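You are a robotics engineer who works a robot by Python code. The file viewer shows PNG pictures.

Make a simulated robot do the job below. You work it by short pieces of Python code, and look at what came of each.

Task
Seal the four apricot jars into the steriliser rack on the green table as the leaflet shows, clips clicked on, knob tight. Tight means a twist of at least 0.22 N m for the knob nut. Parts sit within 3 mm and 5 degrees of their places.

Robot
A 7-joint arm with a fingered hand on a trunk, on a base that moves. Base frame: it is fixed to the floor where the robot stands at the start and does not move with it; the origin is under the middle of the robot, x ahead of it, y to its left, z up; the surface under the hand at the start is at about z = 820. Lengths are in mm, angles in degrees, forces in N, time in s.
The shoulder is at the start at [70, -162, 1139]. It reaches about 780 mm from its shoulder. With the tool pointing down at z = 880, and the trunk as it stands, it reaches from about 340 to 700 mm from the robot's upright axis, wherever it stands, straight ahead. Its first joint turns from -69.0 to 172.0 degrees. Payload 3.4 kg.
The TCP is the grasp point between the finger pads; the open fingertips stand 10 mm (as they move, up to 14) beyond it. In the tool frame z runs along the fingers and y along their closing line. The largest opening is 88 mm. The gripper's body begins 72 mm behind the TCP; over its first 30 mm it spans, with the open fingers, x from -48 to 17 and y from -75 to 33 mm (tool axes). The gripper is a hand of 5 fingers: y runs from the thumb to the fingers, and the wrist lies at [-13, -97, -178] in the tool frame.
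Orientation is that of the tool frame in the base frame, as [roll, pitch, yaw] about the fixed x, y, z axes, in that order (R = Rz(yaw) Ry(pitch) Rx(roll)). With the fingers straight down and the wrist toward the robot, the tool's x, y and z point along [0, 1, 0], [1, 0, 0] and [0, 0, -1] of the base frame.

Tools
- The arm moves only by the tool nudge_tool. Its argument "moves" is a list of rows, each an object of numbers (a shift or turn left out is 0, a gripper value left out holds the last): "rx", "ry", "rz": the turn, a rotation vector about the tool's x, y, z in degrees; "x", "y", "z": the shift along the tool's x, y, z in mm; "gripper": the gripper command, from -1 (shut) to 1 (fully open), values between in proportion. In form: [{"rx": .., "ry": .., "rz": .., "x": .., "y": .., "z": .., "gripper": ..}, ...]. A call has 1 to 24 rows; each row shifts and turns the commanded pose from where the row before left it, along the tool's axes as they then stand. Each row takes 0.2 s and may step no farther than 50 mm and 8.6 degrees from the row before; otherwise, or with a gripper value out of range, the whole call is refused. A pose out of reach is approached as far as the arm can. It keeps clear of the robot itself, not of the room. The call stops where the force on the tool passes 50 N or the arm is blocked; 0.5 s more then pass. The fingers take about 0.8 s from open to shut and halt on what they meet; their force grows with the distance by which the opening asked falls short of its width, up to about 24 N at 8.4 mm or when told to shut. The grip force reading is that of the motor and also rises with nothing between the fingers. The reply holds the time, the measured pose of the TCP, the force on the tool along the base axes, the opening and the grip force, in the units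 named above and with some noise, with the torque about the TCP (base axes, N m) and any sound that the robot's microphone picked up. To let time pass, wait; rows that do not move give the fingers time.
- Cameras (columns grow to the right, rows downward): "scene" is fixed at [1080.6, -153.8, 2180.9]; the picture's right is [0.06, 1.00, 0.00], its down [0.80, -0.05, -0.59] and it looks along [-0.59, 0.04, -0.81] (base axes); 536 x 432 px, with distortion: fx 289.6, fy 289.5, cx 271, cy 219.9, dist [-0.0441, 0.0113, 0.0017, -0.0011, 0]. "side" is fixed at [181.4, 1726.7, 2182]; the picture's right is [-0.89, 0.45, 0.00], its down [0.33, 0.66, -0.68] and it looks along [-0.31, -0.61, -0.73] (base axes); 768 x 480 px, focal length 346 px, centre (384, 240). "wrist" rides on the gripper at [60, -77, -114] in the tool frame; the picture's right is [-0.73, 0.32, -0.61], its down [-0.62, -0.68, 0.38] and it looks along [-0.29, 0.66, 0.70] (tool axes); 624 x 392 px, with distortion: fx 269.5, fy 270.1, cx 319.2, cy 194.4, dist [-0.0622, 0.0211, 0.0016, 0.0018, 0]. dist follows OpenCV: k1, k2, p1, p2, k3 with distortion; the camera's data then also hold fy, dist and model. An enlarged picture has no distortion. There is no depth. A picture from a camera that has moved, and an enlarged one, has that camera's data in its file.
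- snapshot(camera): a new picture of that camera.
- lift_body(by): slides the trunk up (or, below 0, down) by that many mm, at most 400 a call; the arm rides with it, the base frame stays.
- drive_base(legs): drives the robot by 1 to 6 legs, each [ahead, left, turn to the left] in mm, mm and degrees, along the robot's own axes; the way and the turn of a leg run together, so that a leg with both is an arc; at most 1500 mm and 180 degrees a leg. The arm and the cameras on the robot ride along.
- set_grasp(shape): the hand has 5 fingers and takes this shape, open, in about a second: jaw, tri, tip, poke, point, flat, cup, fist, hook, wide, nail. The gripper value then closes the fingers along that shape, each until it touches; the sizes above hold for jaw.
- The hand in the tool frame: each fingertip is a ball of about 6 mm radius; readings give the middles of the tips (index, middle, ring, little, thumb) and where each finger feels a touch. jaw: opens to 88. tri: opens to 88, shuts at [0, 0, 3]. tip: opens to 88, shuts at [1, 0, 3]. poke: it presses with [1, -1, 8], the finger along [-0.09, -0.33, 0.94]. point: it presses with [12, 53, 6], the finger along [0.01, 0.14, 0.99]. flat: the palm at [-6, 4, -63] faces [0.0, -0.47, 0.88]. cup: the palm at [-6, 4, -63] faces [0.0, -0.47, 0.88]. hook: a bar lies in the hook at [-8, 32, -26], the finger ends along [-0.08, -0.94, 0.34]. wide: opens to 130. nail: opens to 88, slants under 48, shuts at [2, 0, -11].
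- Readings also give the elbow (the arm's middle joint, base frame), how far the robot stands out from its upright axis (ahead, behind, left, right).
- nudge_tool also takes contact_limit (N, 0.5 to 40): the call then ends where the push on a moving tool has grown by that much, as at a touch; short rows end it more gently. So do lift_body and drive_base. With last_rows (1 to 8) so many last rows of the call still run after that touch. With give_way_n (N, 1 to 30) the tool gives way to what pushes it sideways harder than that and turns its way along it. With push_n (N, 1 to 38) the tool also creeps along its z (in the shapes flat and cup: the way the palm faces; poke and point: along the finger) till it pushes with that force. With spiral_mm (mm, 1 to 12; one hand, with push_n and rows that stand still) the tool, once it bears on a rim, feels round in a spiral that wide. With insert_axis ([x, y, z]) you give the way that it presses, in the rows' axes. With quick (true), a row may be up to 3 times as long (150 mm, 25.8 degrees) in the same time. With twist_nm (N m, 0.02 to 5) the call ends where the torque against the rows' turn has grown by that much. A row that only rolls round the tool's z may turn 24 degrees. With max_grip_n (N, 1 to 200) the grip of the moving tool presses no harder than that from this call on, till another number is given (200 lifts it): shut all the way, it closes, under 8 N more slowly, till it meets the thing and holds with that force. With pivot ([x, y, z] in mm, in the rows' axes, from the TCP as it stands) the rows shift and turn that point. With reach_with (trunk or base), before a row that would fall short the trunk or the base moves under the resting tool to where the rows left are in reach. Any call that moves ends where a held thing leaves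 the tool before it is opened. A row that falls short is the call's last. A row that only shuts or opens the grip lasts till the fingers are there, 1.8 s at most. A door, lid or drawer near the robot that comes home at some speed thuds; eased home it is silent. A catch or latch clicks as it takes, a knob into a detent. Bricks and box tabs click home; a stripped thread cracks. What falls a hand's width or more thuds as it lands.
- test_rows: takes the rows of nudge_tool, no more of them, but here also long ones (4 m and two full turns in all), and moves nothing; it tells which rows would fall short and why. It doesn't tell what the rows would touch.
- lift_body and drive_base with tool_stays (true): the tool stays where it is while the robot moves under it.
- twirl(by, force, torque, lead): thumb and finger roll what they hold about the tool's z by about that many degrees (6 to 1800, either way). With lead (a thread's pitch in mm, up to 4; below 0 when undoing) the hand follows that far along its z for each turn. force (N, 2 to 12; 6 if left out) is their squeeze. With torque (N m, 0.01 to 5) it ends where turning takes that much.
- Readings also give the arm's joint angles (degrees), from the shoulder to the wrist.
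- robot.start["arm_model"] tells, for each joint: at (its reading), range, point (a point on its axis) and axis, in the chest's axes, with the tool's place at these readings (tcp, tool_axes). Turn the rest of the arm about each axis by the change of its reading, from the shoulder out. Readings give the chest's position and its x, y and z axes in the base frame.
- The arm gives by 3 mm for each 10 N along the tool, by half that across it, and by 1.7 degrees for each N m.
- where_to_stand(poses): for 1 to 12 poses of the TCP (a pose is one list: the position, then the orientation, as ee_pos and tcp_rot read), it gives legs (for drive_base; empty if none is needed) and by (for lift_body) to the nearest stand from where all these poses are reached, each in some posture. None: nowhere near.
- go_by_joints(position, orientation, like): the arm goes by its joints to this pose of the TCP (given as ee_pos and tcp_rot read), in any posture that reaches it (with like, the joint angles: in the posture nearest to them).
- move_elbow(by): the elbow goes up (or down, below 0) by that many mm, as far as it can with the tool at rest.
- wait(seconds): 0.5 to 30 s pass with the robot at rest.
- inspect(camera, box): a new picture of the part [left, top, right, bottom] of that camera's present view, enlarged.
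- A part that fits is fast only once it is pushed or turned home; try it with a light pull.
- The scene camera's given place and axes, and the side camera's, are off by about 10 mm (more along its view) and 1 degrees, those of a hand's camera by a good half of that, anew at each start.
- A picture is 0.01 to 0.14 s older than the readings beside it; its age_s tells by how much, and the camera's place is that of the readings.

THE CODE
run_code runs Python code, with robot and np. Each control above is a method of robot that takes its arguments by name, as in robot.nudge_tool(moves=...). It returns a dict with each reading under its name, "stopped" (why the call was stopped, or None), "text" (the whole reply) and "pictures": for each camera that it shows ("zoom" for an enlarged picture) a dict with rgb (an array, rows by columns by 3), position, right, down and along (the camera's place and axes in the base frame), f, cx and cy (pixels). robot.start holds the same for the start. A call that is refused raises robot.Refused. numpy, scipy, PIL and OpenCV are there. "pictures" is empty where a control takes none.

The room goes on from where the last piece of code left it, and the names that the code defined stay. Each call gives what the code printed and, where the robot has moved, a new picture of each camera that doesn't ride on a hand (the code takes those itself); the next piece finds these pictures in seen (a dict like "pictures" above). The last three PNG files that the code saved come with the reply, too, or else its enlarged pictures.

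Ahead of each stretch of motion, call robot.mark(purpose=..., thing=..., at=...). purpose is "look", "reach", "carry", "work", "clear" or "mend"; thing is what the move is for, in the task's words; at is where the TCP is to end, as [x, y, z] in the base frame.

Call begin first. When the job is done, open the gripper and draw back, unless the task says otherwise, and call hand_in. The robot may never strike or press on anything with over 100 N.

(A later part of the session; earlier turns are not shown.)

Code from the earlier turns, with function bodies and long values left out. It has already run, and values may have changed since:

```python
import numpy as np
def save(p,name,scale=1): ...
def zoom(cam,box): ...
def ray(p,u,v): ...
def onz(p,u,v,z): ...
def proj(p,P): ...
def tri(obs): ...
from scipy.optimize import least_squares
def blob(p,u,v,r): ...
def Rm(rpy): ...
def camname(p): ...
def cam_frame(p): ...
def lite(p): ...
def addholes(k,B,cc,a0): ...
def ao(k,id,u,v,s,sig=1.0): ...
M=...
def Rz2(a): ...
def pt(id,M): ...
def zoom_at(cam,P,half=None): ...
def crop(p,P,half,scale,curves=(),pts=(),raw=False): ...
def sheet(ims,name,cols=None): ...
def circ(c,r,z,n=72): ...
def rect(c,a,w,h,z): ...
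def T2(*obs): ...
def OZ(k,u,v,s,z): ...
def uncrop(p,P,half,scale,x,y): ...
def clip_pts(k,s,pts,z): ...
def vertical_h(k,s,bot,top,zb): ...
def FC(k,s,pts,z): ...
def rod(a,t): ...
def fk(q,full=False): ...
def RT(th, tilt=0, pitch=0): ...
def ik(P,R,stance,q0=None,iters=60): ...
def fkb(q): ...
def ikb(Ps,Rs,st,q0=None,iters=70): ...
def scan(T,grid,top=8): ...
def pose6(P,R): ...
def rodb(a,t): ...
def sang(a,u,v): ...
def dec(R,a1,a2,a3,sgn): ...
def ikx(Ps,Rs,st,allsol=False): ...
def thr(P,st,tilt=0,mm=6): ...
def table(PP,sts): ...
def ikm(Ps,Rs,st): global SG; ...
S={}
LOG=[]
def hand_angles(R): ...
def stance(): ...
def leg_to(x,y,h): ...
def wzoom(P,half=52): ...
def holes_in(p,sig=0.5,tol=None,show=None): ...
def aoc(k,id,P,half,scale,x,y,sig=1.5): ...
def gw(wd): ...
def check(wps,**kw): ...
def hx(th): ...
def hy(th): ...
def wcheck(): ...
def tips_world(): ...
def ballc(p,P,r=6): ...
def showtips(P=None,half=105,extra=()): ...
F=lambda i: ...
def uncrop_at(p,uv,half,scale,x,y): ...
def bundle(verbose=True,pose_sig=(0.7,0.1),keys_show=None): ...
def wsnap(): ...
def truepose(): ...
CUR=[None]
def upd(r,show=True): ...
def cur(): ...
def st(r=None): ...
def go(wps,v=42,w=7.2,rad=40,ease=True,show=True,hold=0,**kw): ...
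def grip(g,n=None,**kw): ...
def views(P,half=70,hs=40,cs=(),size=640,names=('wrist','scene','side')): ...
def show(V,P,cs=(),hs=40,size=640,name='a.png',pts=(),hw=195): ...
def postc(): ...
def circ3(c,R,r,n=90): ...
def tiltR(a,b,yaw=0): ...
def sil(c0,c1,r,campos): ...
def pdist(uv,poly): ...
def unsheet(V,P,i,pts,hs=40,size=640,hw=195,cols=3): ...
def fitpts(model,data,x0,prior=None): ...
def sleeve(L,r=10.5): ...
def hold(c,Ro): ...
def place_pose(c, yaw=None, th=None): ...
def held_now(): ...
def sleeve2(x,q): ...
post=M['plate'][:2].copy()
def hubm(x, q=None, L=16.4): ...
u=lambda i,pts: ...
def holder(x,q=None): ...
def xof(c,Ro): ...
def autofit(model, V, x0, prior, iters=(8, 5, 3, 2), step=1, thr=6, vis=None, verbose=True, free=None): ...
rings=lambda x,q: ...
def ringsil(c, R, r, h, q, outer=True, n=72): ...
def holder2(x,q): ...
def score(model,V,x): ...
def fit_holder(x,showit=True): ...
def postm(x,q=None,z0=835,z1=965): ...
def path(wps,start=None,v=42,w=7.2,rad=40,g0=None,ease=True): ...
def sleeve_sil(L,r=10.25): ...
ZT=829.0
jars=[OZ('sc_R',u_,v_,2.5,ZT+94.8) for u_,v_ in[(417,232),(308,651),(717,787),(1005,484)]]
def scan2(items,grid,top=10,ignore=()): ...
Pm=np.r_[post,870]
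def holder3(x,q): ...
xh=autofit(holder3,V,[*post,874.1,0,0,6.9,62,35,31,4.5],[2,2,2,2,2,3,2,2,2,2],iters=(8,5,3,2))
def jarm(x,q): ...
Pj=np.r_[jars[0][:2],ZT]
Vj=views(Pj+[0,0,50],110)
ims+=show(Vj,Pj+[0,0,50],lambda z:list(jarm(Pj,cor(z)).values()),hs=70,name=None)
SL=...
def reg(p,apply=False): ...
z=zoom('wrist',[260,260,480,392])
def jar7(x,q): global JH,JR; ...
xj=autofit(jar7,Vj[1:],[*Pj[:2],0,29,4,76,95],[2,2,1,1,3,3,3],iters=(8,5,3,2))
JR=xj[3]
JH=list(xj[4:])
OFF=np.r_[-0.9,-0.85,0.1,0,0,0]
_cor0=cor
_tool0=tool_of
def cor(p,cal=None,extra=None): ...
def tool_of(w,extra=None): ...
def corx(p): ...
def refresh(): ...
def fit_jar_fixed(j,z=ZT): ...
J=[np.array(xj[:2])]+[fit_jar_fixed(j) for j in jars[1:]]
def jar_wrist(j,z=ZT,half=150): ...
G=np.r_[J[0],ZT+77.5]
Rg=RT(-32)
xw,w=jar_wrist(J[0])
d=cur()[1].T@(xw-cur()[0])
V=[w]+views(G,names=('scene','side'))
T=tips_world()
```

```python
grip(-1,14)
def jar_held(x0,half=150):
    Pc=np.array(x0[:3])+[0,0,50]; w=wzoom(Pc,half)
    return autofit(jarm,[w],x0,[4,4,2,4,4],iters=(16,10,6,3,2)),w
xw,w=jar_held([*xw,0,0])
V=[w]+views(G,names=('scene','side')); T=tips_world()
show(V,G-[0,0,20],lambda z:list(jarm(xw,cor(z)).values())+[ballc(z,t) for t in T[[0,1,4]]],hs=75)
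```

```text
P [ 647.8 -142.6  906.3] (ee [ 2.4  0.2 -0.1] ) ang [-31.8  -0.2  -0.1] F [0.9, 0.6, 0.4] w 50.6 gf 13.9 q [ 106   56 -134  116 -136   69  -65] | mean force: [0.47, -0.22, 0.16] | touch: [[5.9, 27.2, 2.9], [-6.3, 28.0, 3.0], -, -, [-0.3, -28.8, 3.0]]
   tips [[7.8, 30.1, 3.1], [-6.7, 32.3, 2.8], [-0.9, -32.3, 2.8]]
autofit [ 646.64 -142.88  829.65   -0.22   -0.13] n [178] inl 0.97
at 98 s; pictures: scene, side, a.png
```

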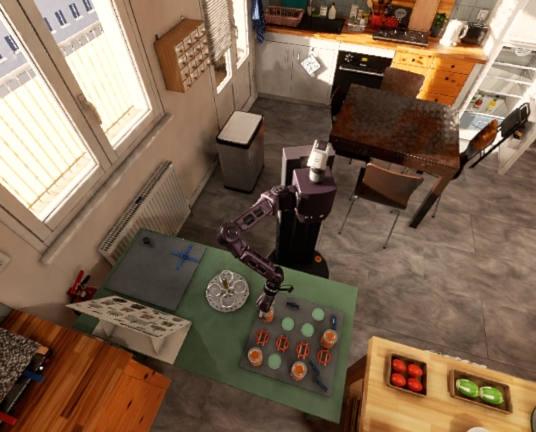

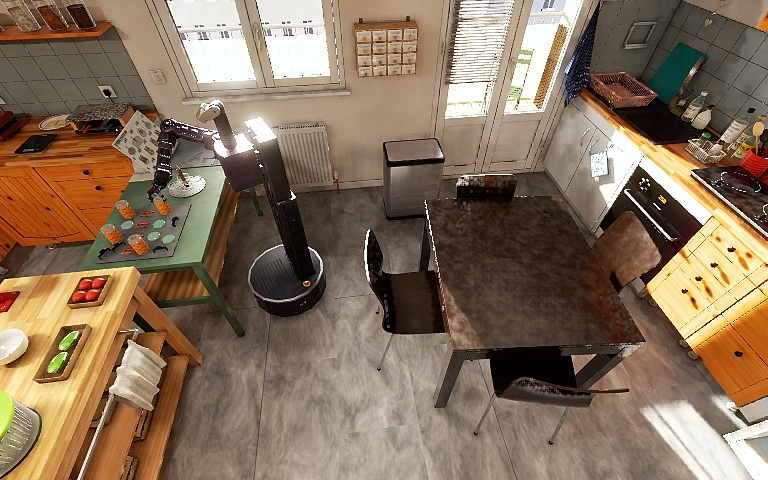

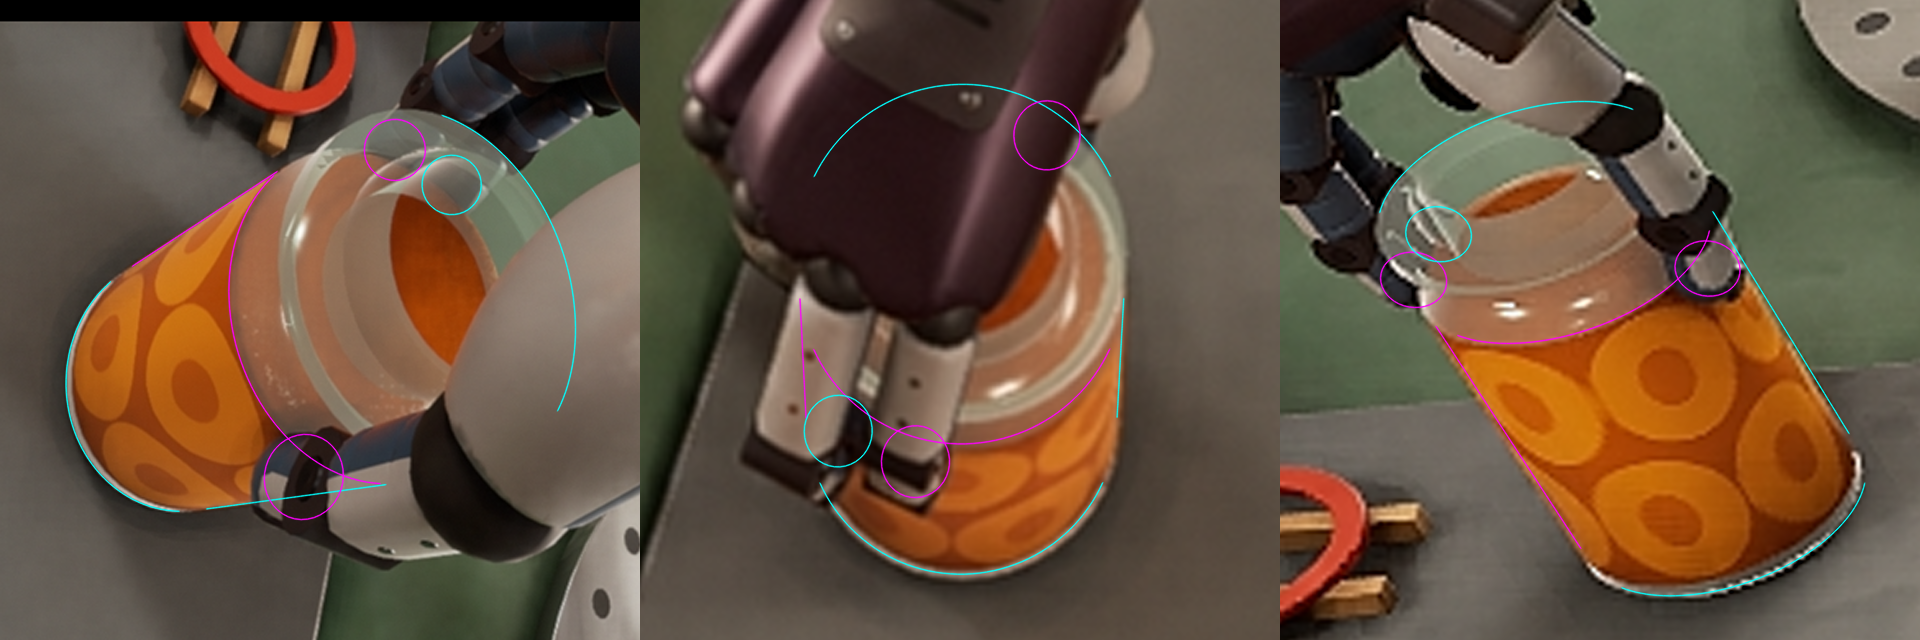

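```python
hold(xw[:3],np.eye(3)); P0,R0=cur(); s=SL['right']
H,Rp=place_pose([*s,872],th=-35)
robot.mark(purpose='carry',thing='apricot jar',at=[*s.round(0),906])
wps=[(P0+[0,0,105],R0),([605,-375,1012],Rp),([*H[:2],1005],Rp),(H,Rp)]
check(wps,v=30,rad=[45,70,25])
go(wps,v=30,rad=[45,70,25],hold=1)
def jar_hover(s):
    z=wzoom(np.r_[(post+s)/2,829],220); e=reg(z)
    if e is not None: OFF[:]=e; refresh()
    x=xof(*held_now())[:5]; xw,w=jar_held(x); print('   expected',x.round(2),'slot',s.round(2))
    V=[w]+views(xw[:3]+[0,0,30],names=('scene','side'))
    show(V,xw[:3]+[0,0,30],lambda z:list(jarm(xw,cor(z)).values())+[circ(s,30.4,863.4)],hs=85)
    hold(xw[:3],tiltR(*xw[3:5])); return xw
xw=jar_hover(s)
```

```text
in hand [-0.57 -0.93 76.68] [-0.004  0.001 -1.   ]
19 rows; my margins [11. 11. 10.  7.  8. 15. 23. 26. 28. 31. 33. 35. 34. 31. 29. 29. 30. 30. 30.]
every row is in reach
fingertips at the last pose, as now bent (base frame): [[553.0, -405.0, 945.0], [545.0, -418.0, 945.0], [506.0, -408.0, 998.0], [500.0, -414.0, 1003.0], [496.0, -375.0, 945.0]]
P [ 520.5 -394.6  948.3] (ee [1.8 0.7 0.8] ) ang [-35.4  -0.1   0.1] F [0.5, -1.2, -3.7] w 50.0 gf 14.3 q [ 111  112 -117  115 -130   62 -126] | touch: [[5.3, 26.8, 3.2], [-7.3, 28.2, 3.0], -, -, [0.0, -28.7, 4.0]]
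   off target [-2.4  1.2 -0.4] [ 0.2  0.1 -0.5] stopped: None
holes 11 median offset px [-0.5  0.6] f 364.1
  reg [-0.49 -1.15  0.13  0.   -0.   -0.04] rms 0.48
autofit [ 520.77 -394.57  870.43    0.06   -1.15] n [153] inl 0.9
   expected [ 519.56 -394.87  871.6     0.21    0.05] slot [ 521.68 -396.02]
in hand [ 0.37 -0.12 77.85] [-0.014 -0.018 -1.   ]
at 103 s; pictures: scene, side, a.png
```

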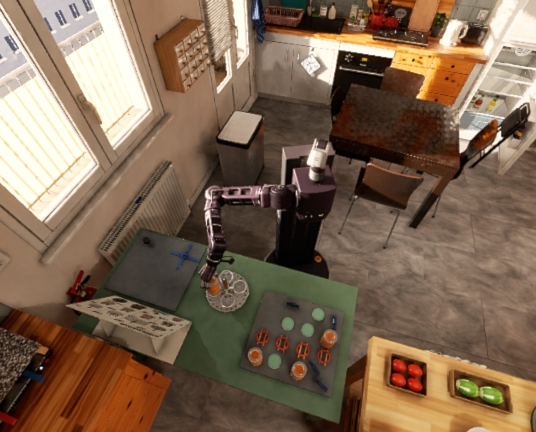

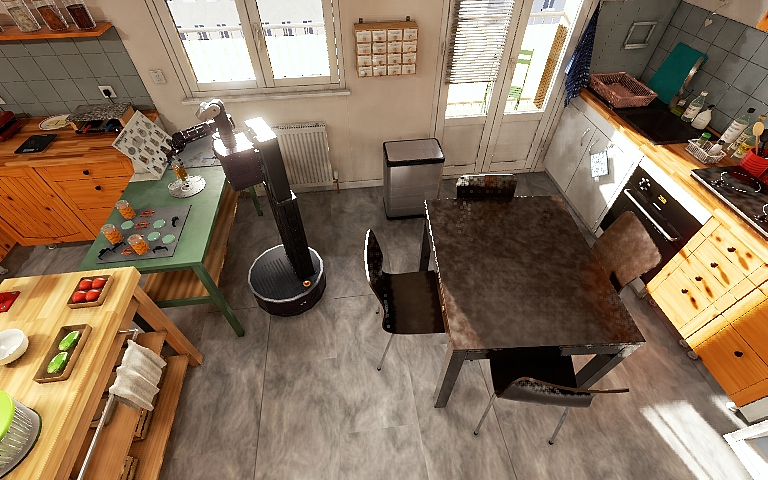

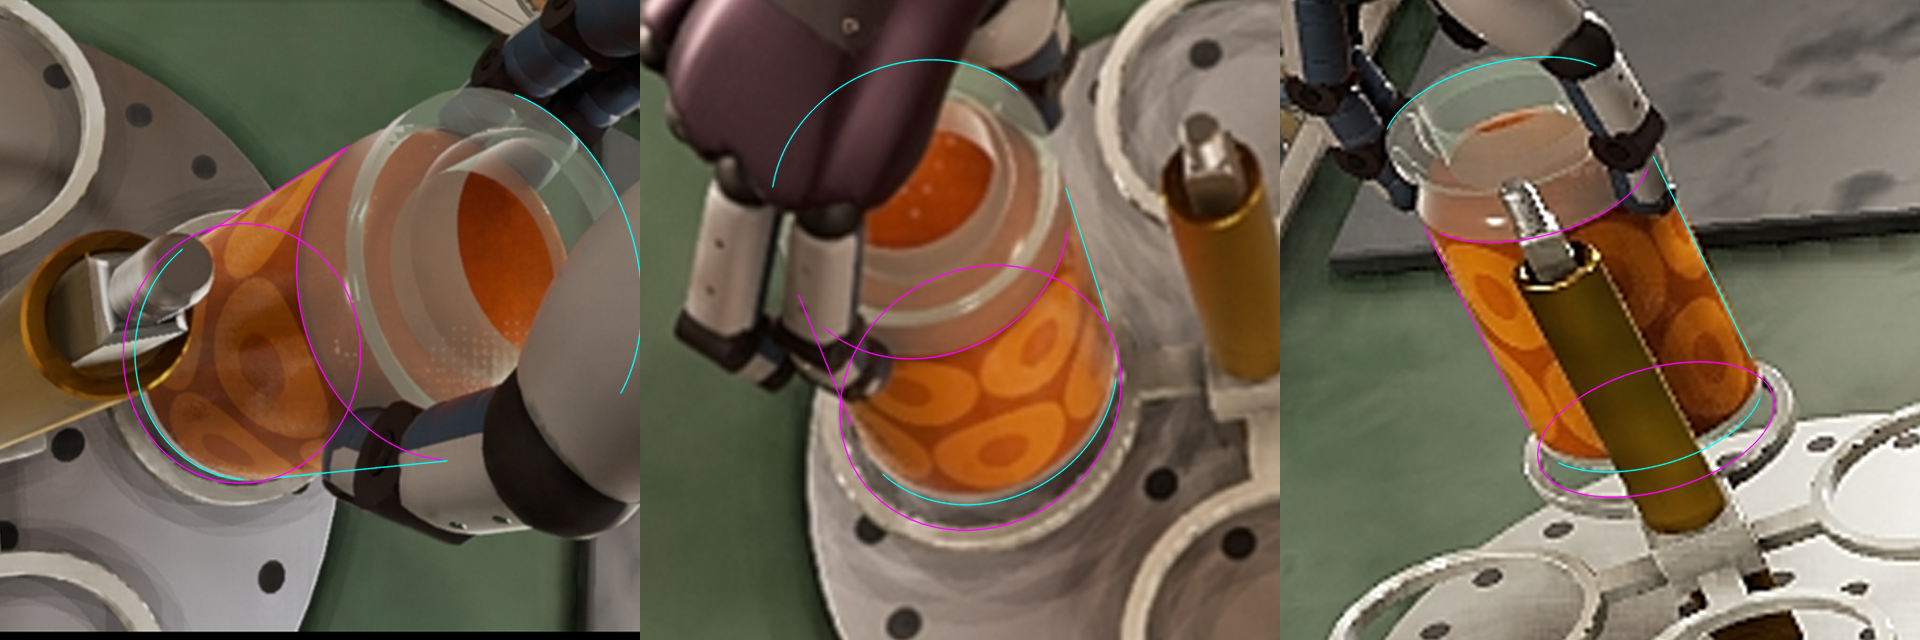

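```python
def seat(s,z_pre,z_end,tol=0.7,v=5,limit=4,yaw=None,tries=2):
    for i in range(tries):
        go([place_pose([*s,z_pre],yaw=yaw)],v=4,w=2,hold=1,show=False); c,Ro=held_now(); e=c[:2]-s; print('  pre',xof(c,Ro).round(2),'err',e.round(2))
        if np.linalg.norm(e)<tol or S['stopped']: break
        z_pre=min(z_pre,c[2])-.5
    r=go([place_pose([*s,z_pre-2],yaw=yaw),place_pose([*s,z_end],yaw=yaw)],v=v,w=2,rad=1,contact_limit=limit,show=False)
    c,Ro=held_now(); print('  end',xof(c,Ro).round(2),'F',S['force']); return c
c=seat(s,866.5,825,tol=.9)
xw,w=jar_held(xof(*held_now())[:5]); V=[w]+views(xw[:3]+[0,0,50],names=('scene','side'))
show(V,xw[:3]+[0,0,50],lambda z:list(jarm(xw,cor(z)).values())+[circ(s,30.4,863.4)],hs=85)
```

```text
pre [ 520.6  -397.51  866.62   -0.18   -0.23   -0.06] err [-1.08 -1.49]
  pre [ 522.81 -394.49  865.2     0.41   -0.13   -0.03] err [1.13 1.53]
P [ 524.6 -397.2  909.3] (ee [ 0.4  1.5 -0.8] ) ang [-35.5  -0.8   1. ] F [0.1, -0.2, -1.6] w 50.4 gf 14.1 q [ 109  109 -124  111 -134   56 -120] | touch: [[5.6, 25.9, 4.9], [-7.1, 27.2, 3.0], -, -, [-0.3, -30.6, 2.4]] | stopped in row 10: the force on the tool changed by as much as was asked; the commanded pose now lies on the row's line, as far along as the tool got
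   off target [ 1.3 -0.9  6.5] [ 0. -0. -0.] stopped: stopped in row 10: the force on the tool changed by as much as was asked; the commanded pose now lies on the row's line, as far along as the tool got
  end [ 523.02 -396.87  831.47    0.03   -0.02   -0.03] F [0.1, -0.2, -1.6]
autofit [ 521.49 -401.02  830.24   -3.04    0.78] n [125] inl 0.57
at 107 s; pictures: scene, side, a.png
```

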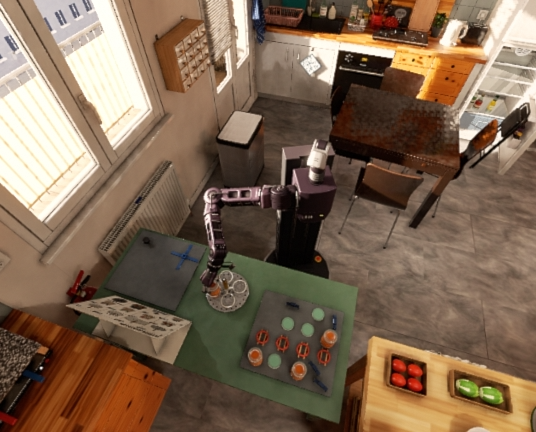

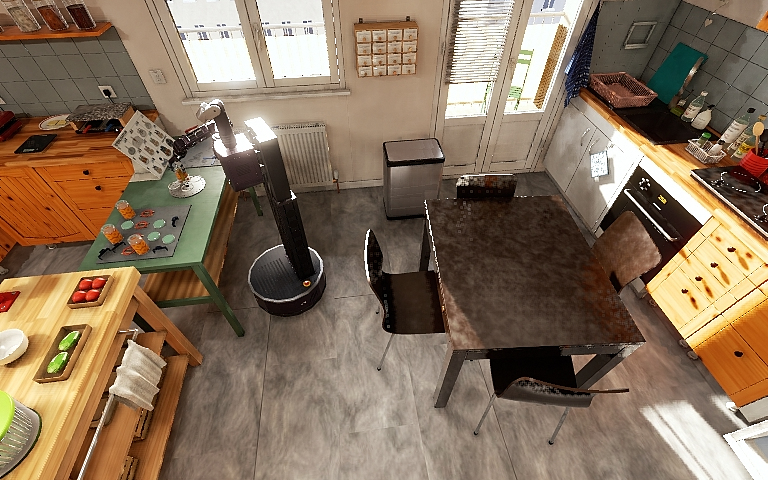

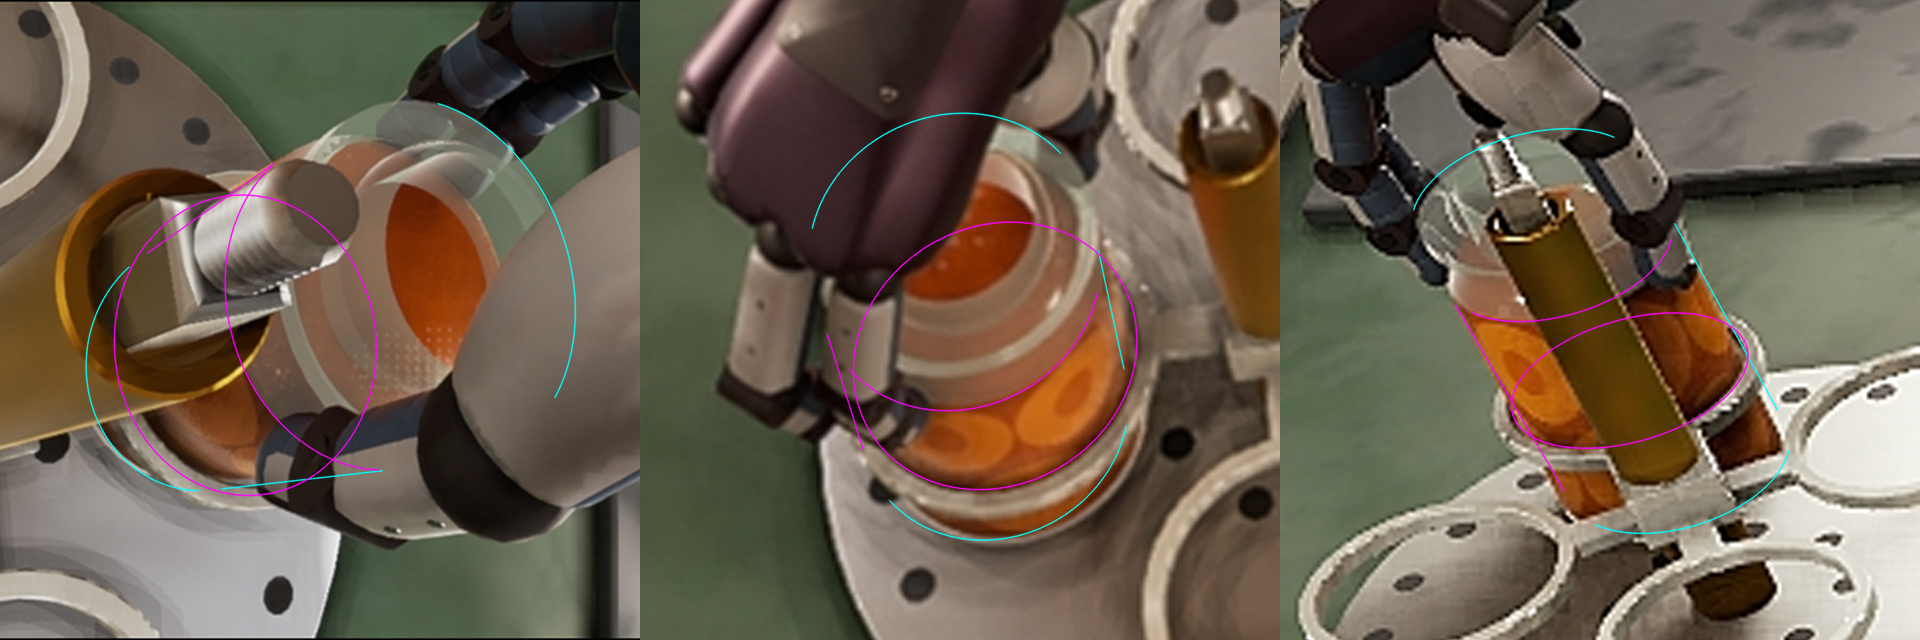

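```python
x=autofit(jarm,V[1:],[*s,829.5,0,0],[2,2,1.5,2,2],iters=(8,5,3,2)); print(s)
upd(robot.wait(seconds=0.6))
show(V,xw[:3]+[0,0,50],lambda z:list(jarm(x,cor(z)).values())+[circ(s,30.4,863.4)],hs=75)
```

```text
autofit [ 522.98 -396.58  829.29   -0.47   -0.85] n [192, 204] inl 0.57
[ 521.68008437 -396.02069037]
P [ 524.6 -397.3  909.3] (ee [ 0.3  1.4 -0.8] ) ang [-35.5  -0.8   1. ] F [-0.1, -0.3, -1.1] w 50.4 gf 14.1 q [ 109  109 -124  111 -134   56 -120] | mean force: [-0.13, -0.06, -1.19] | touch: [[5.6, 26.1, 3.7], [-6.9, 27.2, 3.5], -, -, [0.4, -30.4, 2.3]]
at 107 s; pictures: scene, side, a.png
```

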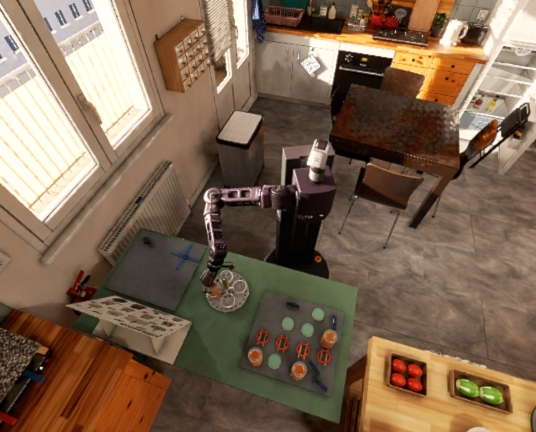

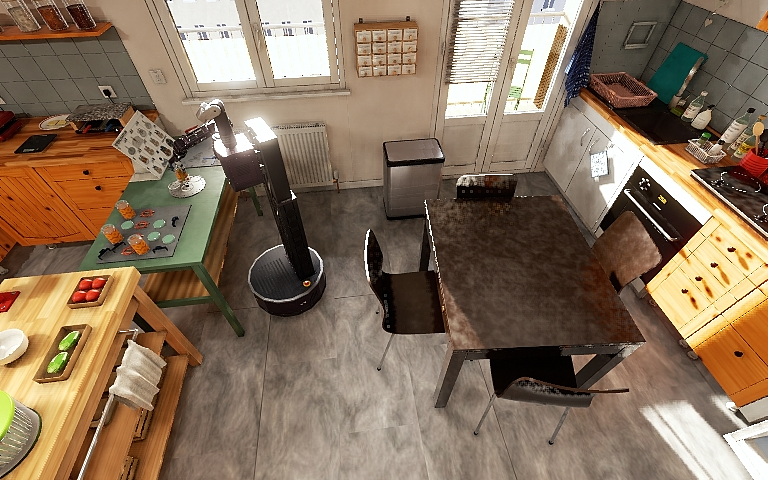

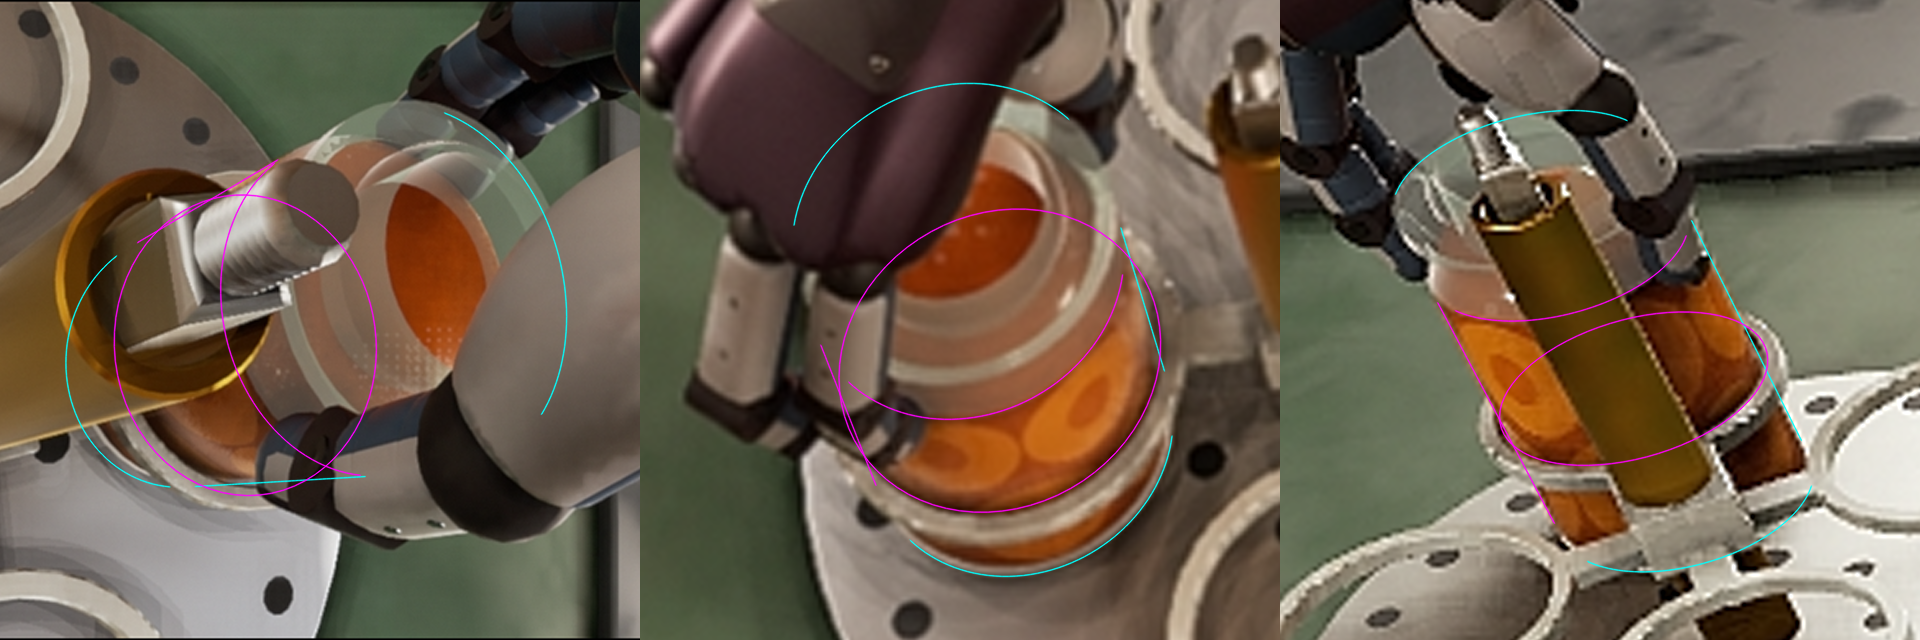

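```python
P,R=cur(); s_prev=s
robot.mark(purpose='clear',thing='apricot jar',at=[*P[:2].round(0),1010])
grip(gw(76),200)
G=np.r_[J[1],ZT+77.5]; Rg=RT(-30)
wps=[(np.r_[P[:2],1015],R),([680,-310,1020],RT(-32),1.0),(G+[0,0,70],Rg),(G,Rg)]
check(wps,v=38,rad=[25,100,30])
```

```text
P [ 524.1 -396.5  907.1] (ee [0.7 0.5 0.9] ) ang [-35.6  -0.7   0.8] F [0.0, -0.2, 0.0] w 76.8 gf 0.1 q [ 109  109 -124  111 -134   56 -120] | mean force: [0.03, -0.24, -0.23]
   tips [[6.8, 44.0, 3.6], [-7.5, 44.0, 3.2], [0.2, -45.0, 2.8]]
18 rows; my margins [32. 31. 30. 30. 32. 35. 34. 32. 23. 19. 22. 24. 26. 23. 20. 18. 17. 17.]
every row is in reach
fingertips at the last pose, as now bent (base frame): [[876.0, -211.0, 901.0], [869.0, -223.0, 902.0], [819.0, -210.0, 952.0], [814.0, -219.0, 959.0], [795.0, -173.0, 902.0]]
at 109 s; pictures: scene, side
```

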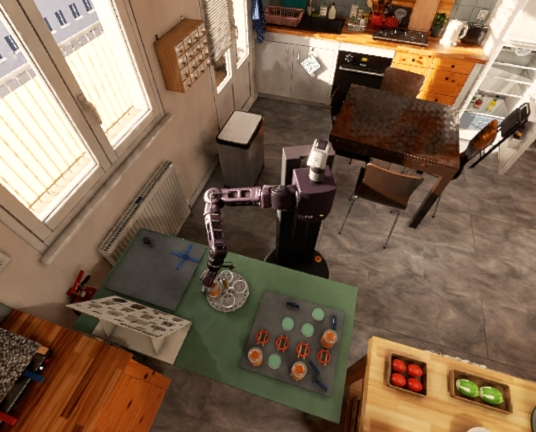

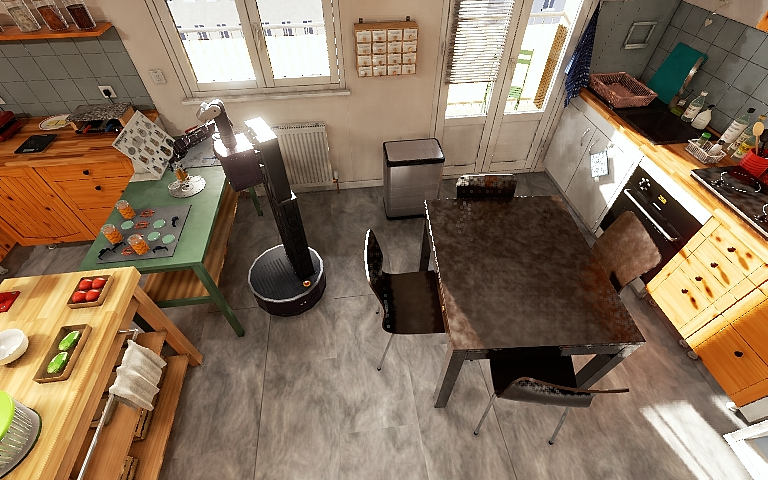

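```python
def pick_jar(j,wps,rad):
    G=wps[-1][0]; robot.mark(purpose='reach',thing='apricot jar',at=G.round(0).tolist())
    go(wps,v=38,rad=rad)
    if S['stopped']: return False
    xw,w=jar_wrist(j); d=cur()[1].T@(xw-cur()[0]); print('jar in tool',d.round(1))
    if abs(d[0])>2.2 or abs(d[1])>3 or abs(d[2]-77.5)>2:
        go([(np.r_[xw[:2],xw[2]+77.5],wps[-1][1])],v=4,hold=1); xw,w=jar_wrist(xw); d=cur()[1].T@(xw-cur()[0]); print('jar in tool',d.round(1))
    grip(-1,14)
    xw,w=jar_held([*xw,0,0]); hold(xw[:3],np.eye(3))
    V=[w]+views(G,names=('scene','side')); show(V,G-[0,0,20],lambda z:list(jarm(xw,cor(z)).values()),hs=75,size=480,name='b.png')
    return S['grasp_force']>9 and 46<S['gripper_width']<58
ok=pick_jar(J[1],wps,[25,100,30]); print(ok)
xr=fit_jar_fixed(s_prev); print('placed',xr.round(2),(xr-s_prev).round(2))
```

```text
P [ 833.6 -196.9  903.9] (ee [ 3.1 -0.  -0.6] ) ang [-30.   -0.2   0.1] F [-0.2, 0.5, 0.1] w 86.2 gf 0.1 q [  82   40 -100   52 -120   54 -115] | touch: [-, -, [-21.5, 3.6, -26.0], -, -]
   off target [ 0.1  0.6 -2.6] [-0.1  0.2 -0. ] stopped: None
autofit [ 833.22 -198.44  828.78] n [187] inl 0.95
jar in tool [-1.3  0.6 75.2]
P [ 832.9 -195.5  907. ] (ee [1.6 0.1 0.5] ) ang [-30.   -0.1   0.1] F [-0.2, -0.1, 0.4] w 86.2 gf 0.0 q [  82   40 -100   53 -120   54 -115] | 
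   off target [-0.4  2.9  0.7] [-0.1  0.1  0. ] stopped: None
autofit [ 833.24 -196.79  829.21] n [190] inl 0.92
jar in tool [-0.8  1.  77.8]
P [ 832.9 -195.8  907.3] (ee [1.7 0.2 0.5] ) ang [-30.   -0.1   0.1] F [0.5, 0.1, 1.7] w 50.2 gf 14.1 q [  82   40 -100   53 -120   54 -115] | mean force: [0.3, -0.05, 0.14] | touch: [[6.6, 27.0, 3.7], [-6.6, 28.4, 3.3], -, -, [0.0, -29.3, 4.1]]
   tips [[7.5, 29.5, 3.4], [-6.3, 32.1, 3.6], [0.4, -31.2, 3.2]]
autofit [ 832.39 -196.51  829.76   -0.39   -0.66] n [177] inl 0.95
in hand [-0.78  0.06 77.52] [-0.002 -0.002 -1.   ]
True
autofit [ 522.03 -396.03] n [225, 222] inl 0.7
placed [ 522.03 -396.03] [ 0.35 -0.01]
at 116 s; pictures: scene, side, b.png
```

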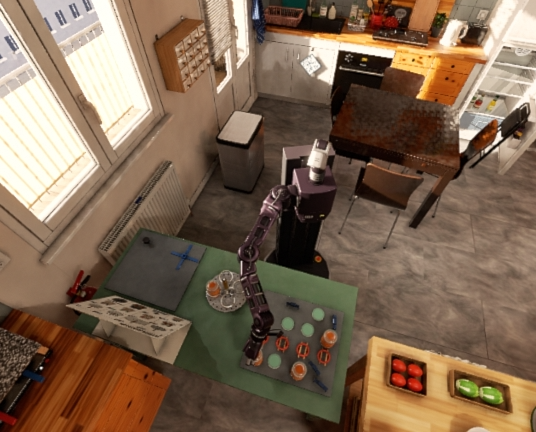

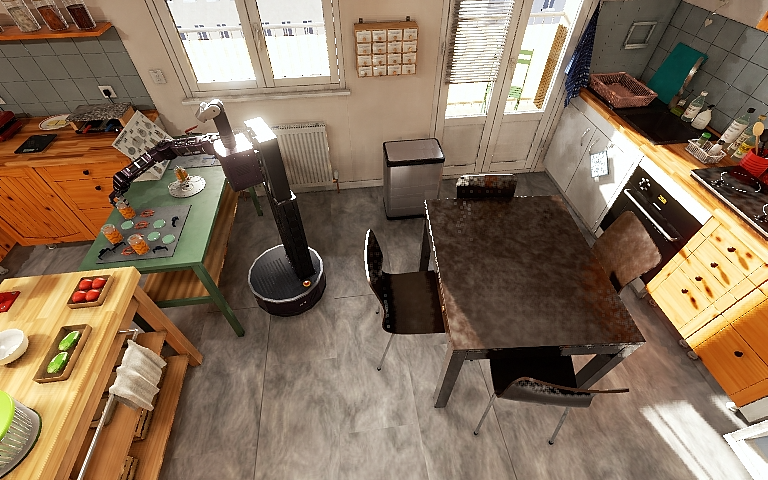

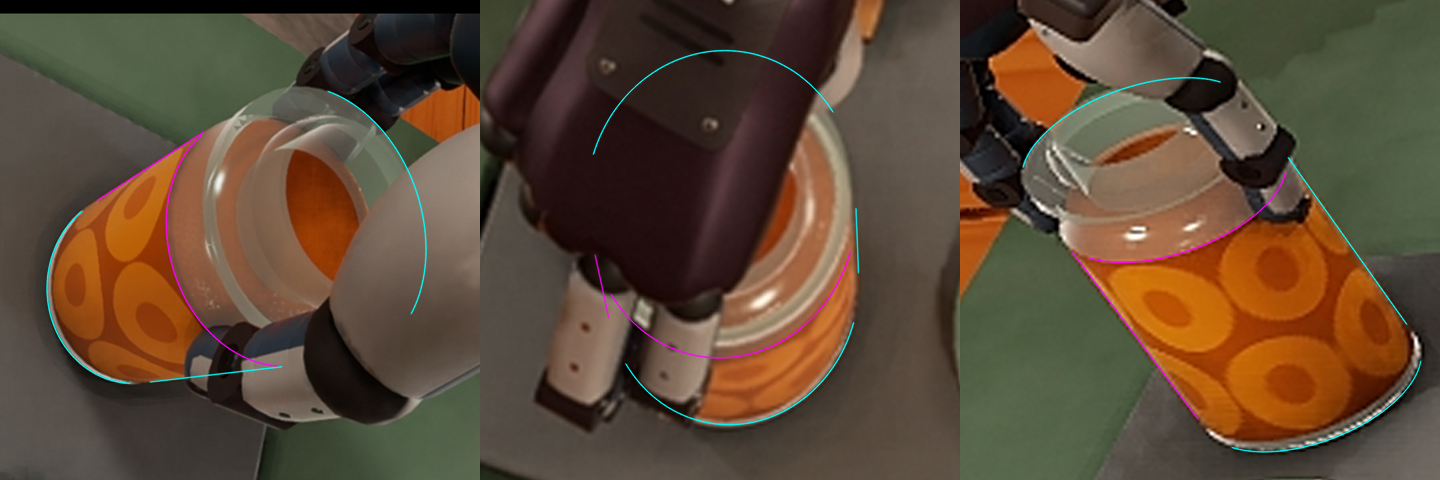

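```python
SO=np.array([-0.4,-0.8,0.1]); EB=np.array([-0.4,1.3,-0.4])
def upd(r,show=True):
    for k in r:
        if k not in('pictures','text'): S[k]=r[k]
    S['text']=r['text']; LOG.append(r['text']); S['w']=wsnap()
    Pc,Rc=tool_of(S['w'],np.zeros(6)); OFF[:3]=SO+0.5*(np.array(r['ee_pos'])-Rc@EB-Pc); OFF[3:]=0
    CUR[0]=tool_of(S['w'])
    if show: st(r)
    return r
def jar_hover(s):
    z=wzoom(np.r_[(post+s)/2,829],220); o=OFF.copy(); e=reg(z); print('   prior',o[:3].round(2))
    if e is not None: OFF[:]=e; refresh()
    x=xof(*held_now())[:5]; xw,w=jar_held(x); print('   expected',x.round(2),'slot',s.round(2))
    V=[w]+views(xw[:3]+[0,0,30],names=('scene','side'))
    show(V,xw[:3]+[0,0,30],lambda z:list(jarm(xw,cor(z)).values())+[circ(s,30.4,863.4)],hs=85)
    hold(xw[:3],tiltR(*xw[3:5])); return xw
P0,R0=cur(); s=SL['near']
H,Rp=place_pose([*s,872],th=-50)
robot.mark(purpose='carry',thing='apricot jar',at=[*s.round(0),907])
wps=[(P0+[0,0,100],R0),([470,-235,1012],RT(-45)),([*H[:2],1005],Rp),(H,Rp)]
check(wps,v=32,rad=[45,70,25])
go(wps,v=32,rad=[45,70,25],hold=1)
xw=jar_hover(s)
```

```text
23 rows; my margins [18. 20. 23. 25. 22. 19. 17. 14. 10. 15. 21. 15.  8.  3. -3. -6. -3.  2.  6.  7.  8.  8.  8.]
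would fall short: row 12, 13, 14, 15, 16, 17 (row 12: joint 3, 6 at its end (1 is at the shoulder); short by 8.0 mm and 0.0 degrees; another posture of the arm reaches the last pose; with reach_with the robot looks for a place from which the rows are in reach)
fingertips at the last pose, as now bent (base frame): [[481.0, -361.0, 946.0], [471.0, -372.0, 946.0], [436.0, -352.0, 999.0], [429.0, -358.0, 1005.0], [435.0, -319.0, 946.0]]
P [ 595.8 -223.1 1009.4] (ee [2.  0.2 0.7] ) ang [-39.3  -0.2  -0.1] F [-0.4, -0.8, -2.3] w 43.9 gf 13.9 q [ 138   77 -145  128 -125   81  -82] | touch: [[7.1, 26.0, -0.4], [-6.7, 26.1, 3.0], -, -, [-0.1, -27.4, -1.7]] | out of reach, approached as far as the arm can: row 12 (row 12: joint 3, 6 at its end (1 is at the shoulder); short by 9.0 mm and 0.0 degrees)
   off target [141.9 117.5  59.9] [-0.2 -0.1 10.7] stopped: None
holes 6 median offset px [-1.  -0.6] f 363.5
  reg [-0.2  -0.85  0.89 -0.   -0.    0.01] rms 1.45
   prior [ 0.41 -0.28  0.52]
autofit [ 595.57 -219.44  927.4     3.53   -2.  ] n [172] inl 0.9
   expected [ 594.73 -224.54  932.23   -0.16   -0.11] slot [ 453.2  -341.15]
in hand [ 3.71 -2.52 82.33] [-0.072  0.013 -0.997]
at 119 s; pictures: scene, side, a.png
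```

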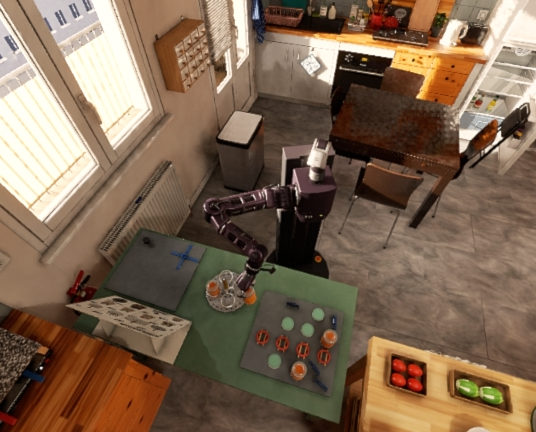

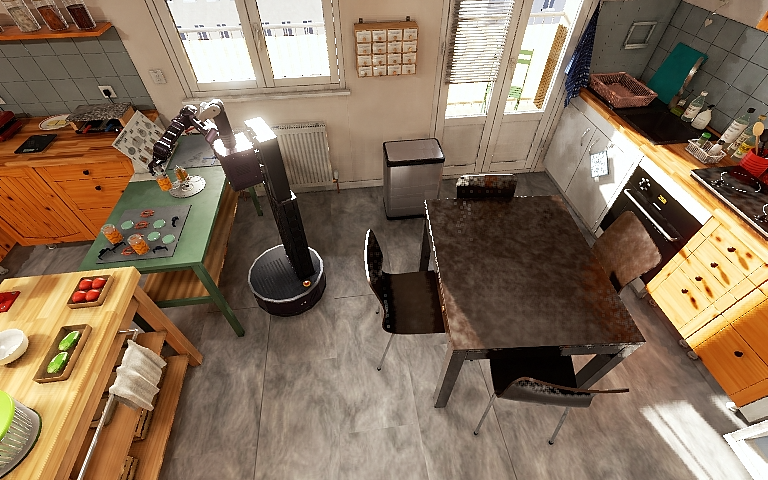

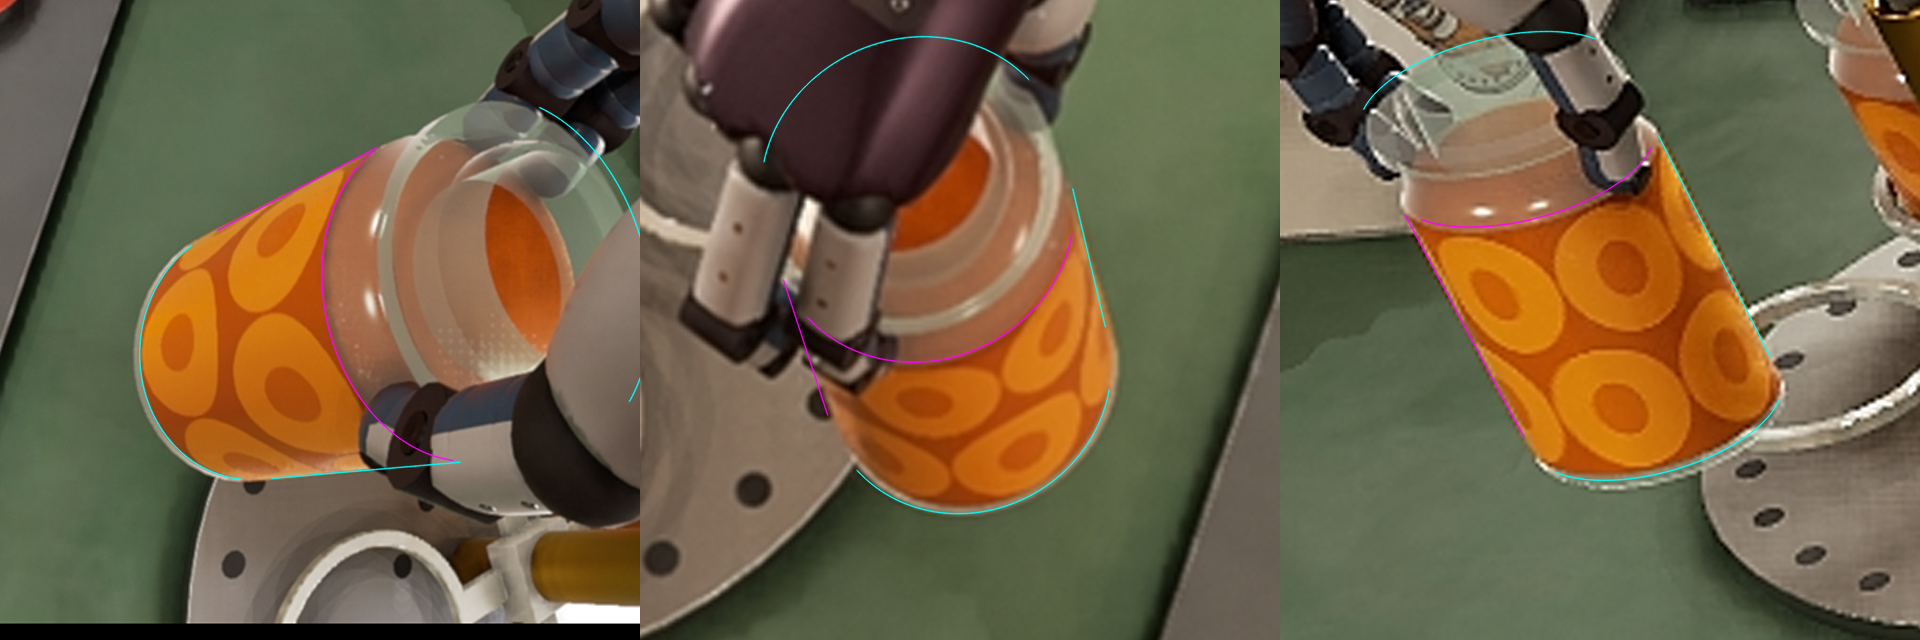

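```python
def reachable(wps,**kw):
    rows,poses,_=path(wps,**kw); q,_,m=ikm([p[0] for p in poses],[p[1] for p in poses],stance())
    if len(rows)>24:
        kw2=dict(kw); kw2['v']=48; kw2['w']=8.3; rows=path(wps,**kw2)[0]
    t=robot.test_rows(moves=rows[:24])['text'].split('\n')[0]; print('  reach:',len(rows),'rows, min margin',m.min().round(0),'|',t[:200]); return t.startswith('every row')
def gok(wps,**kw):
    pk={k:v for k,v in kw.items() if k in('v','w','rad')}
    if not reachable(wps,**pk): raise RuntimeError('out of reach, nothing moved')
    r=go(wps,**kw)
    if r['stopped'] or 'out of reach' in r['text']: raise RuntimeError('stopped')
    return r
upd(robot.wait(seconds=0.5))
Pc=xw[:3]+[0,0,45]; V=views(Pc,150)
x=autofit(jarm,V,xw+[0,0,-2,0,0],[4,4,4,4,4],iters=(10,6,4,3,2)); hold(x[:3],tiltR(*x[3:5]))
show(V,Pc,lambda z:list(jarm(x,cor(z)).values()),hs=75,name='b.png',size=480)
s=SL['far']; H,Rp=place_pose([*s,873],th=-58); print(hand_angles(Rp))
robot.mark(purpose='carry',thing='apricot jar',at=[*s.round(0),914])
gok([([*H[:2],1003],Rp),(H,Rp)],v=24,rad=30,hold=1)
xw=jar_hover(s)
```

```text
P [ 595.9 -223.2 1009.6] (ee [2.  0.2 0.8] ) ang [-39.3  -0.2  -0. ] F [-0.2, 0.0, -2.6] w 43.9 gf 13.8 q [ 138   77 -145  128 -125   81  -82] | mean force: [0.13, -0.45, -3.53] | touch: [[7.0, 26.2, -2.0], [-6.7, 26.8, 3.3], -, -, [0.9, -26.5, -1.5]]
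autofit [ 596.03 -218.2   925.04    4.77   -1.71] n [193, 200, 230] inl 0.72
in hand [ 4.28 -3.1  84.59] [-0.087  0.03  -0.996]
[-58.   -5.   -1.7]
  reach: 10 rows, min margin 17.0 | would fall short: row 2, 3, 4, 5 (row 2: joint 3, 6 at its end (1 is at the shoulder); short by 14.0 mm and 3.0 degrees; another posture of the arm reaches the last pose; with reach_with the robot loo
Traceback (most recent call last):
  File "code79", line 19, in <module>
    gok([([*H[:2],1003],Rp),(H,Rp)],v=24,rad=30,hold=1)
    ~~~^^^^^^^^^^^^^^^^^^^^^^^^^^^^^^^^^^^^^^^^^^^^^^^^
  File "code79", line 9, in gok
    if not reachable(wps,**pk): raise RuntimeError('out of reach, nothing moved')
                                ^^^^^^^^^^^^^^^^^^^^^^^^^^^^^^^^^^^^^^^^^^^^^^^^^
RuntimeError: out of reach, nothing moved
at 120 s; pictures: scene, side, b.png
```

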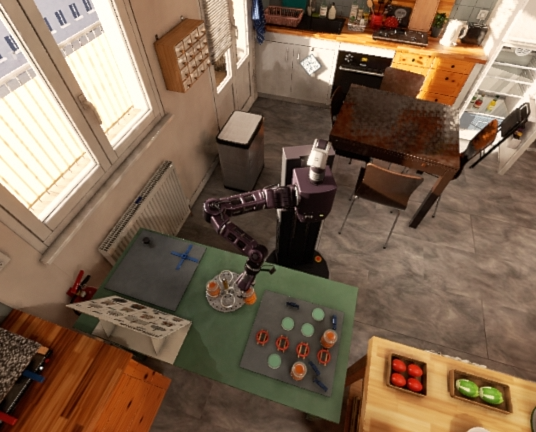

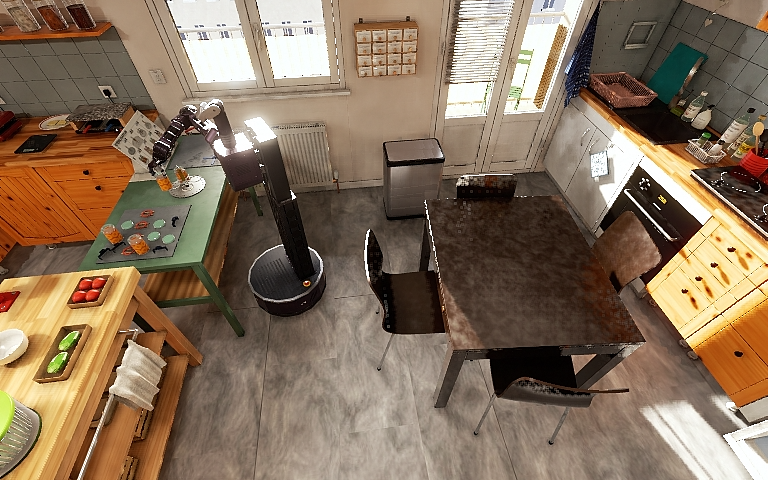

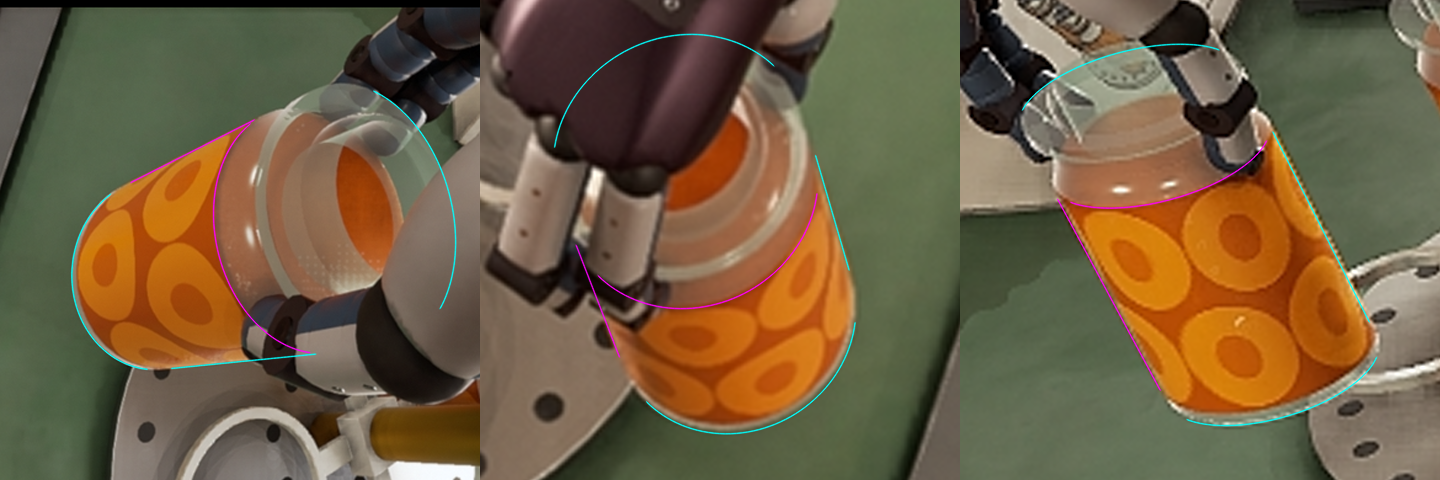

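```python
P,R=cur(); good=None
for th in(-38,-32,-26):
    for via in([605,-275,985],[615,-270,975],[630,-270,975]):
        H,Rp=place_pose([*s,873],th=th); wps=[(via,Rp),([*H[:2],972],Rp),(H,Rp)]
        if reachable(wps,v=20,rad=[30,12]): good=wps; print(th,via); break
    if good: break
gok(good,v=20,rad=[30,12],hold=1)
xw=jar_hover(s)
```

```text
reach: 8 rows, min margin 18.0 | every row is in reach
-38 [605, -275, 985]
  reach: 8 rows, min margin 18.0 | every row is in reach
P [ 579.1 -324.4  955.1] (ee [1.6 0.5 1. ] ) ang [-38.2  -4.9  -1.5] F [0.0, 0.5, -3.9] w 44.3 gf 13.8 q [ 125   94 -136  119 -137   75 -103] | touch: [[7.3, 25.9, -0.4], [-6.4, 25.5, 1.5], -, -, [0.0, -26.9, -0.6]]
   off target [ 0.2  1.  -2.6] [ 0.2  0.1 -0.2] stopped: None
holes 5 median offset px [-1.9 -0.1] f 363.6
  reg [-0.23 -0.79  1.16 -0.01  0.    0.01] rms 0.14
   prior [-0.02  0.01  0.7 ]
autofit [ 577.52 -325.45  870.78    1.29   -0.51] n [196] inl 0.9
   expected [ 576.36 -327.08  870.92    0.19    0.14] slot [ 576.55 -327.54]
in hand [ 6.28 -3.2  84.55] [-0.109  0.033 -0.993]
at 122 s; pictures: scene, side, a.png
```

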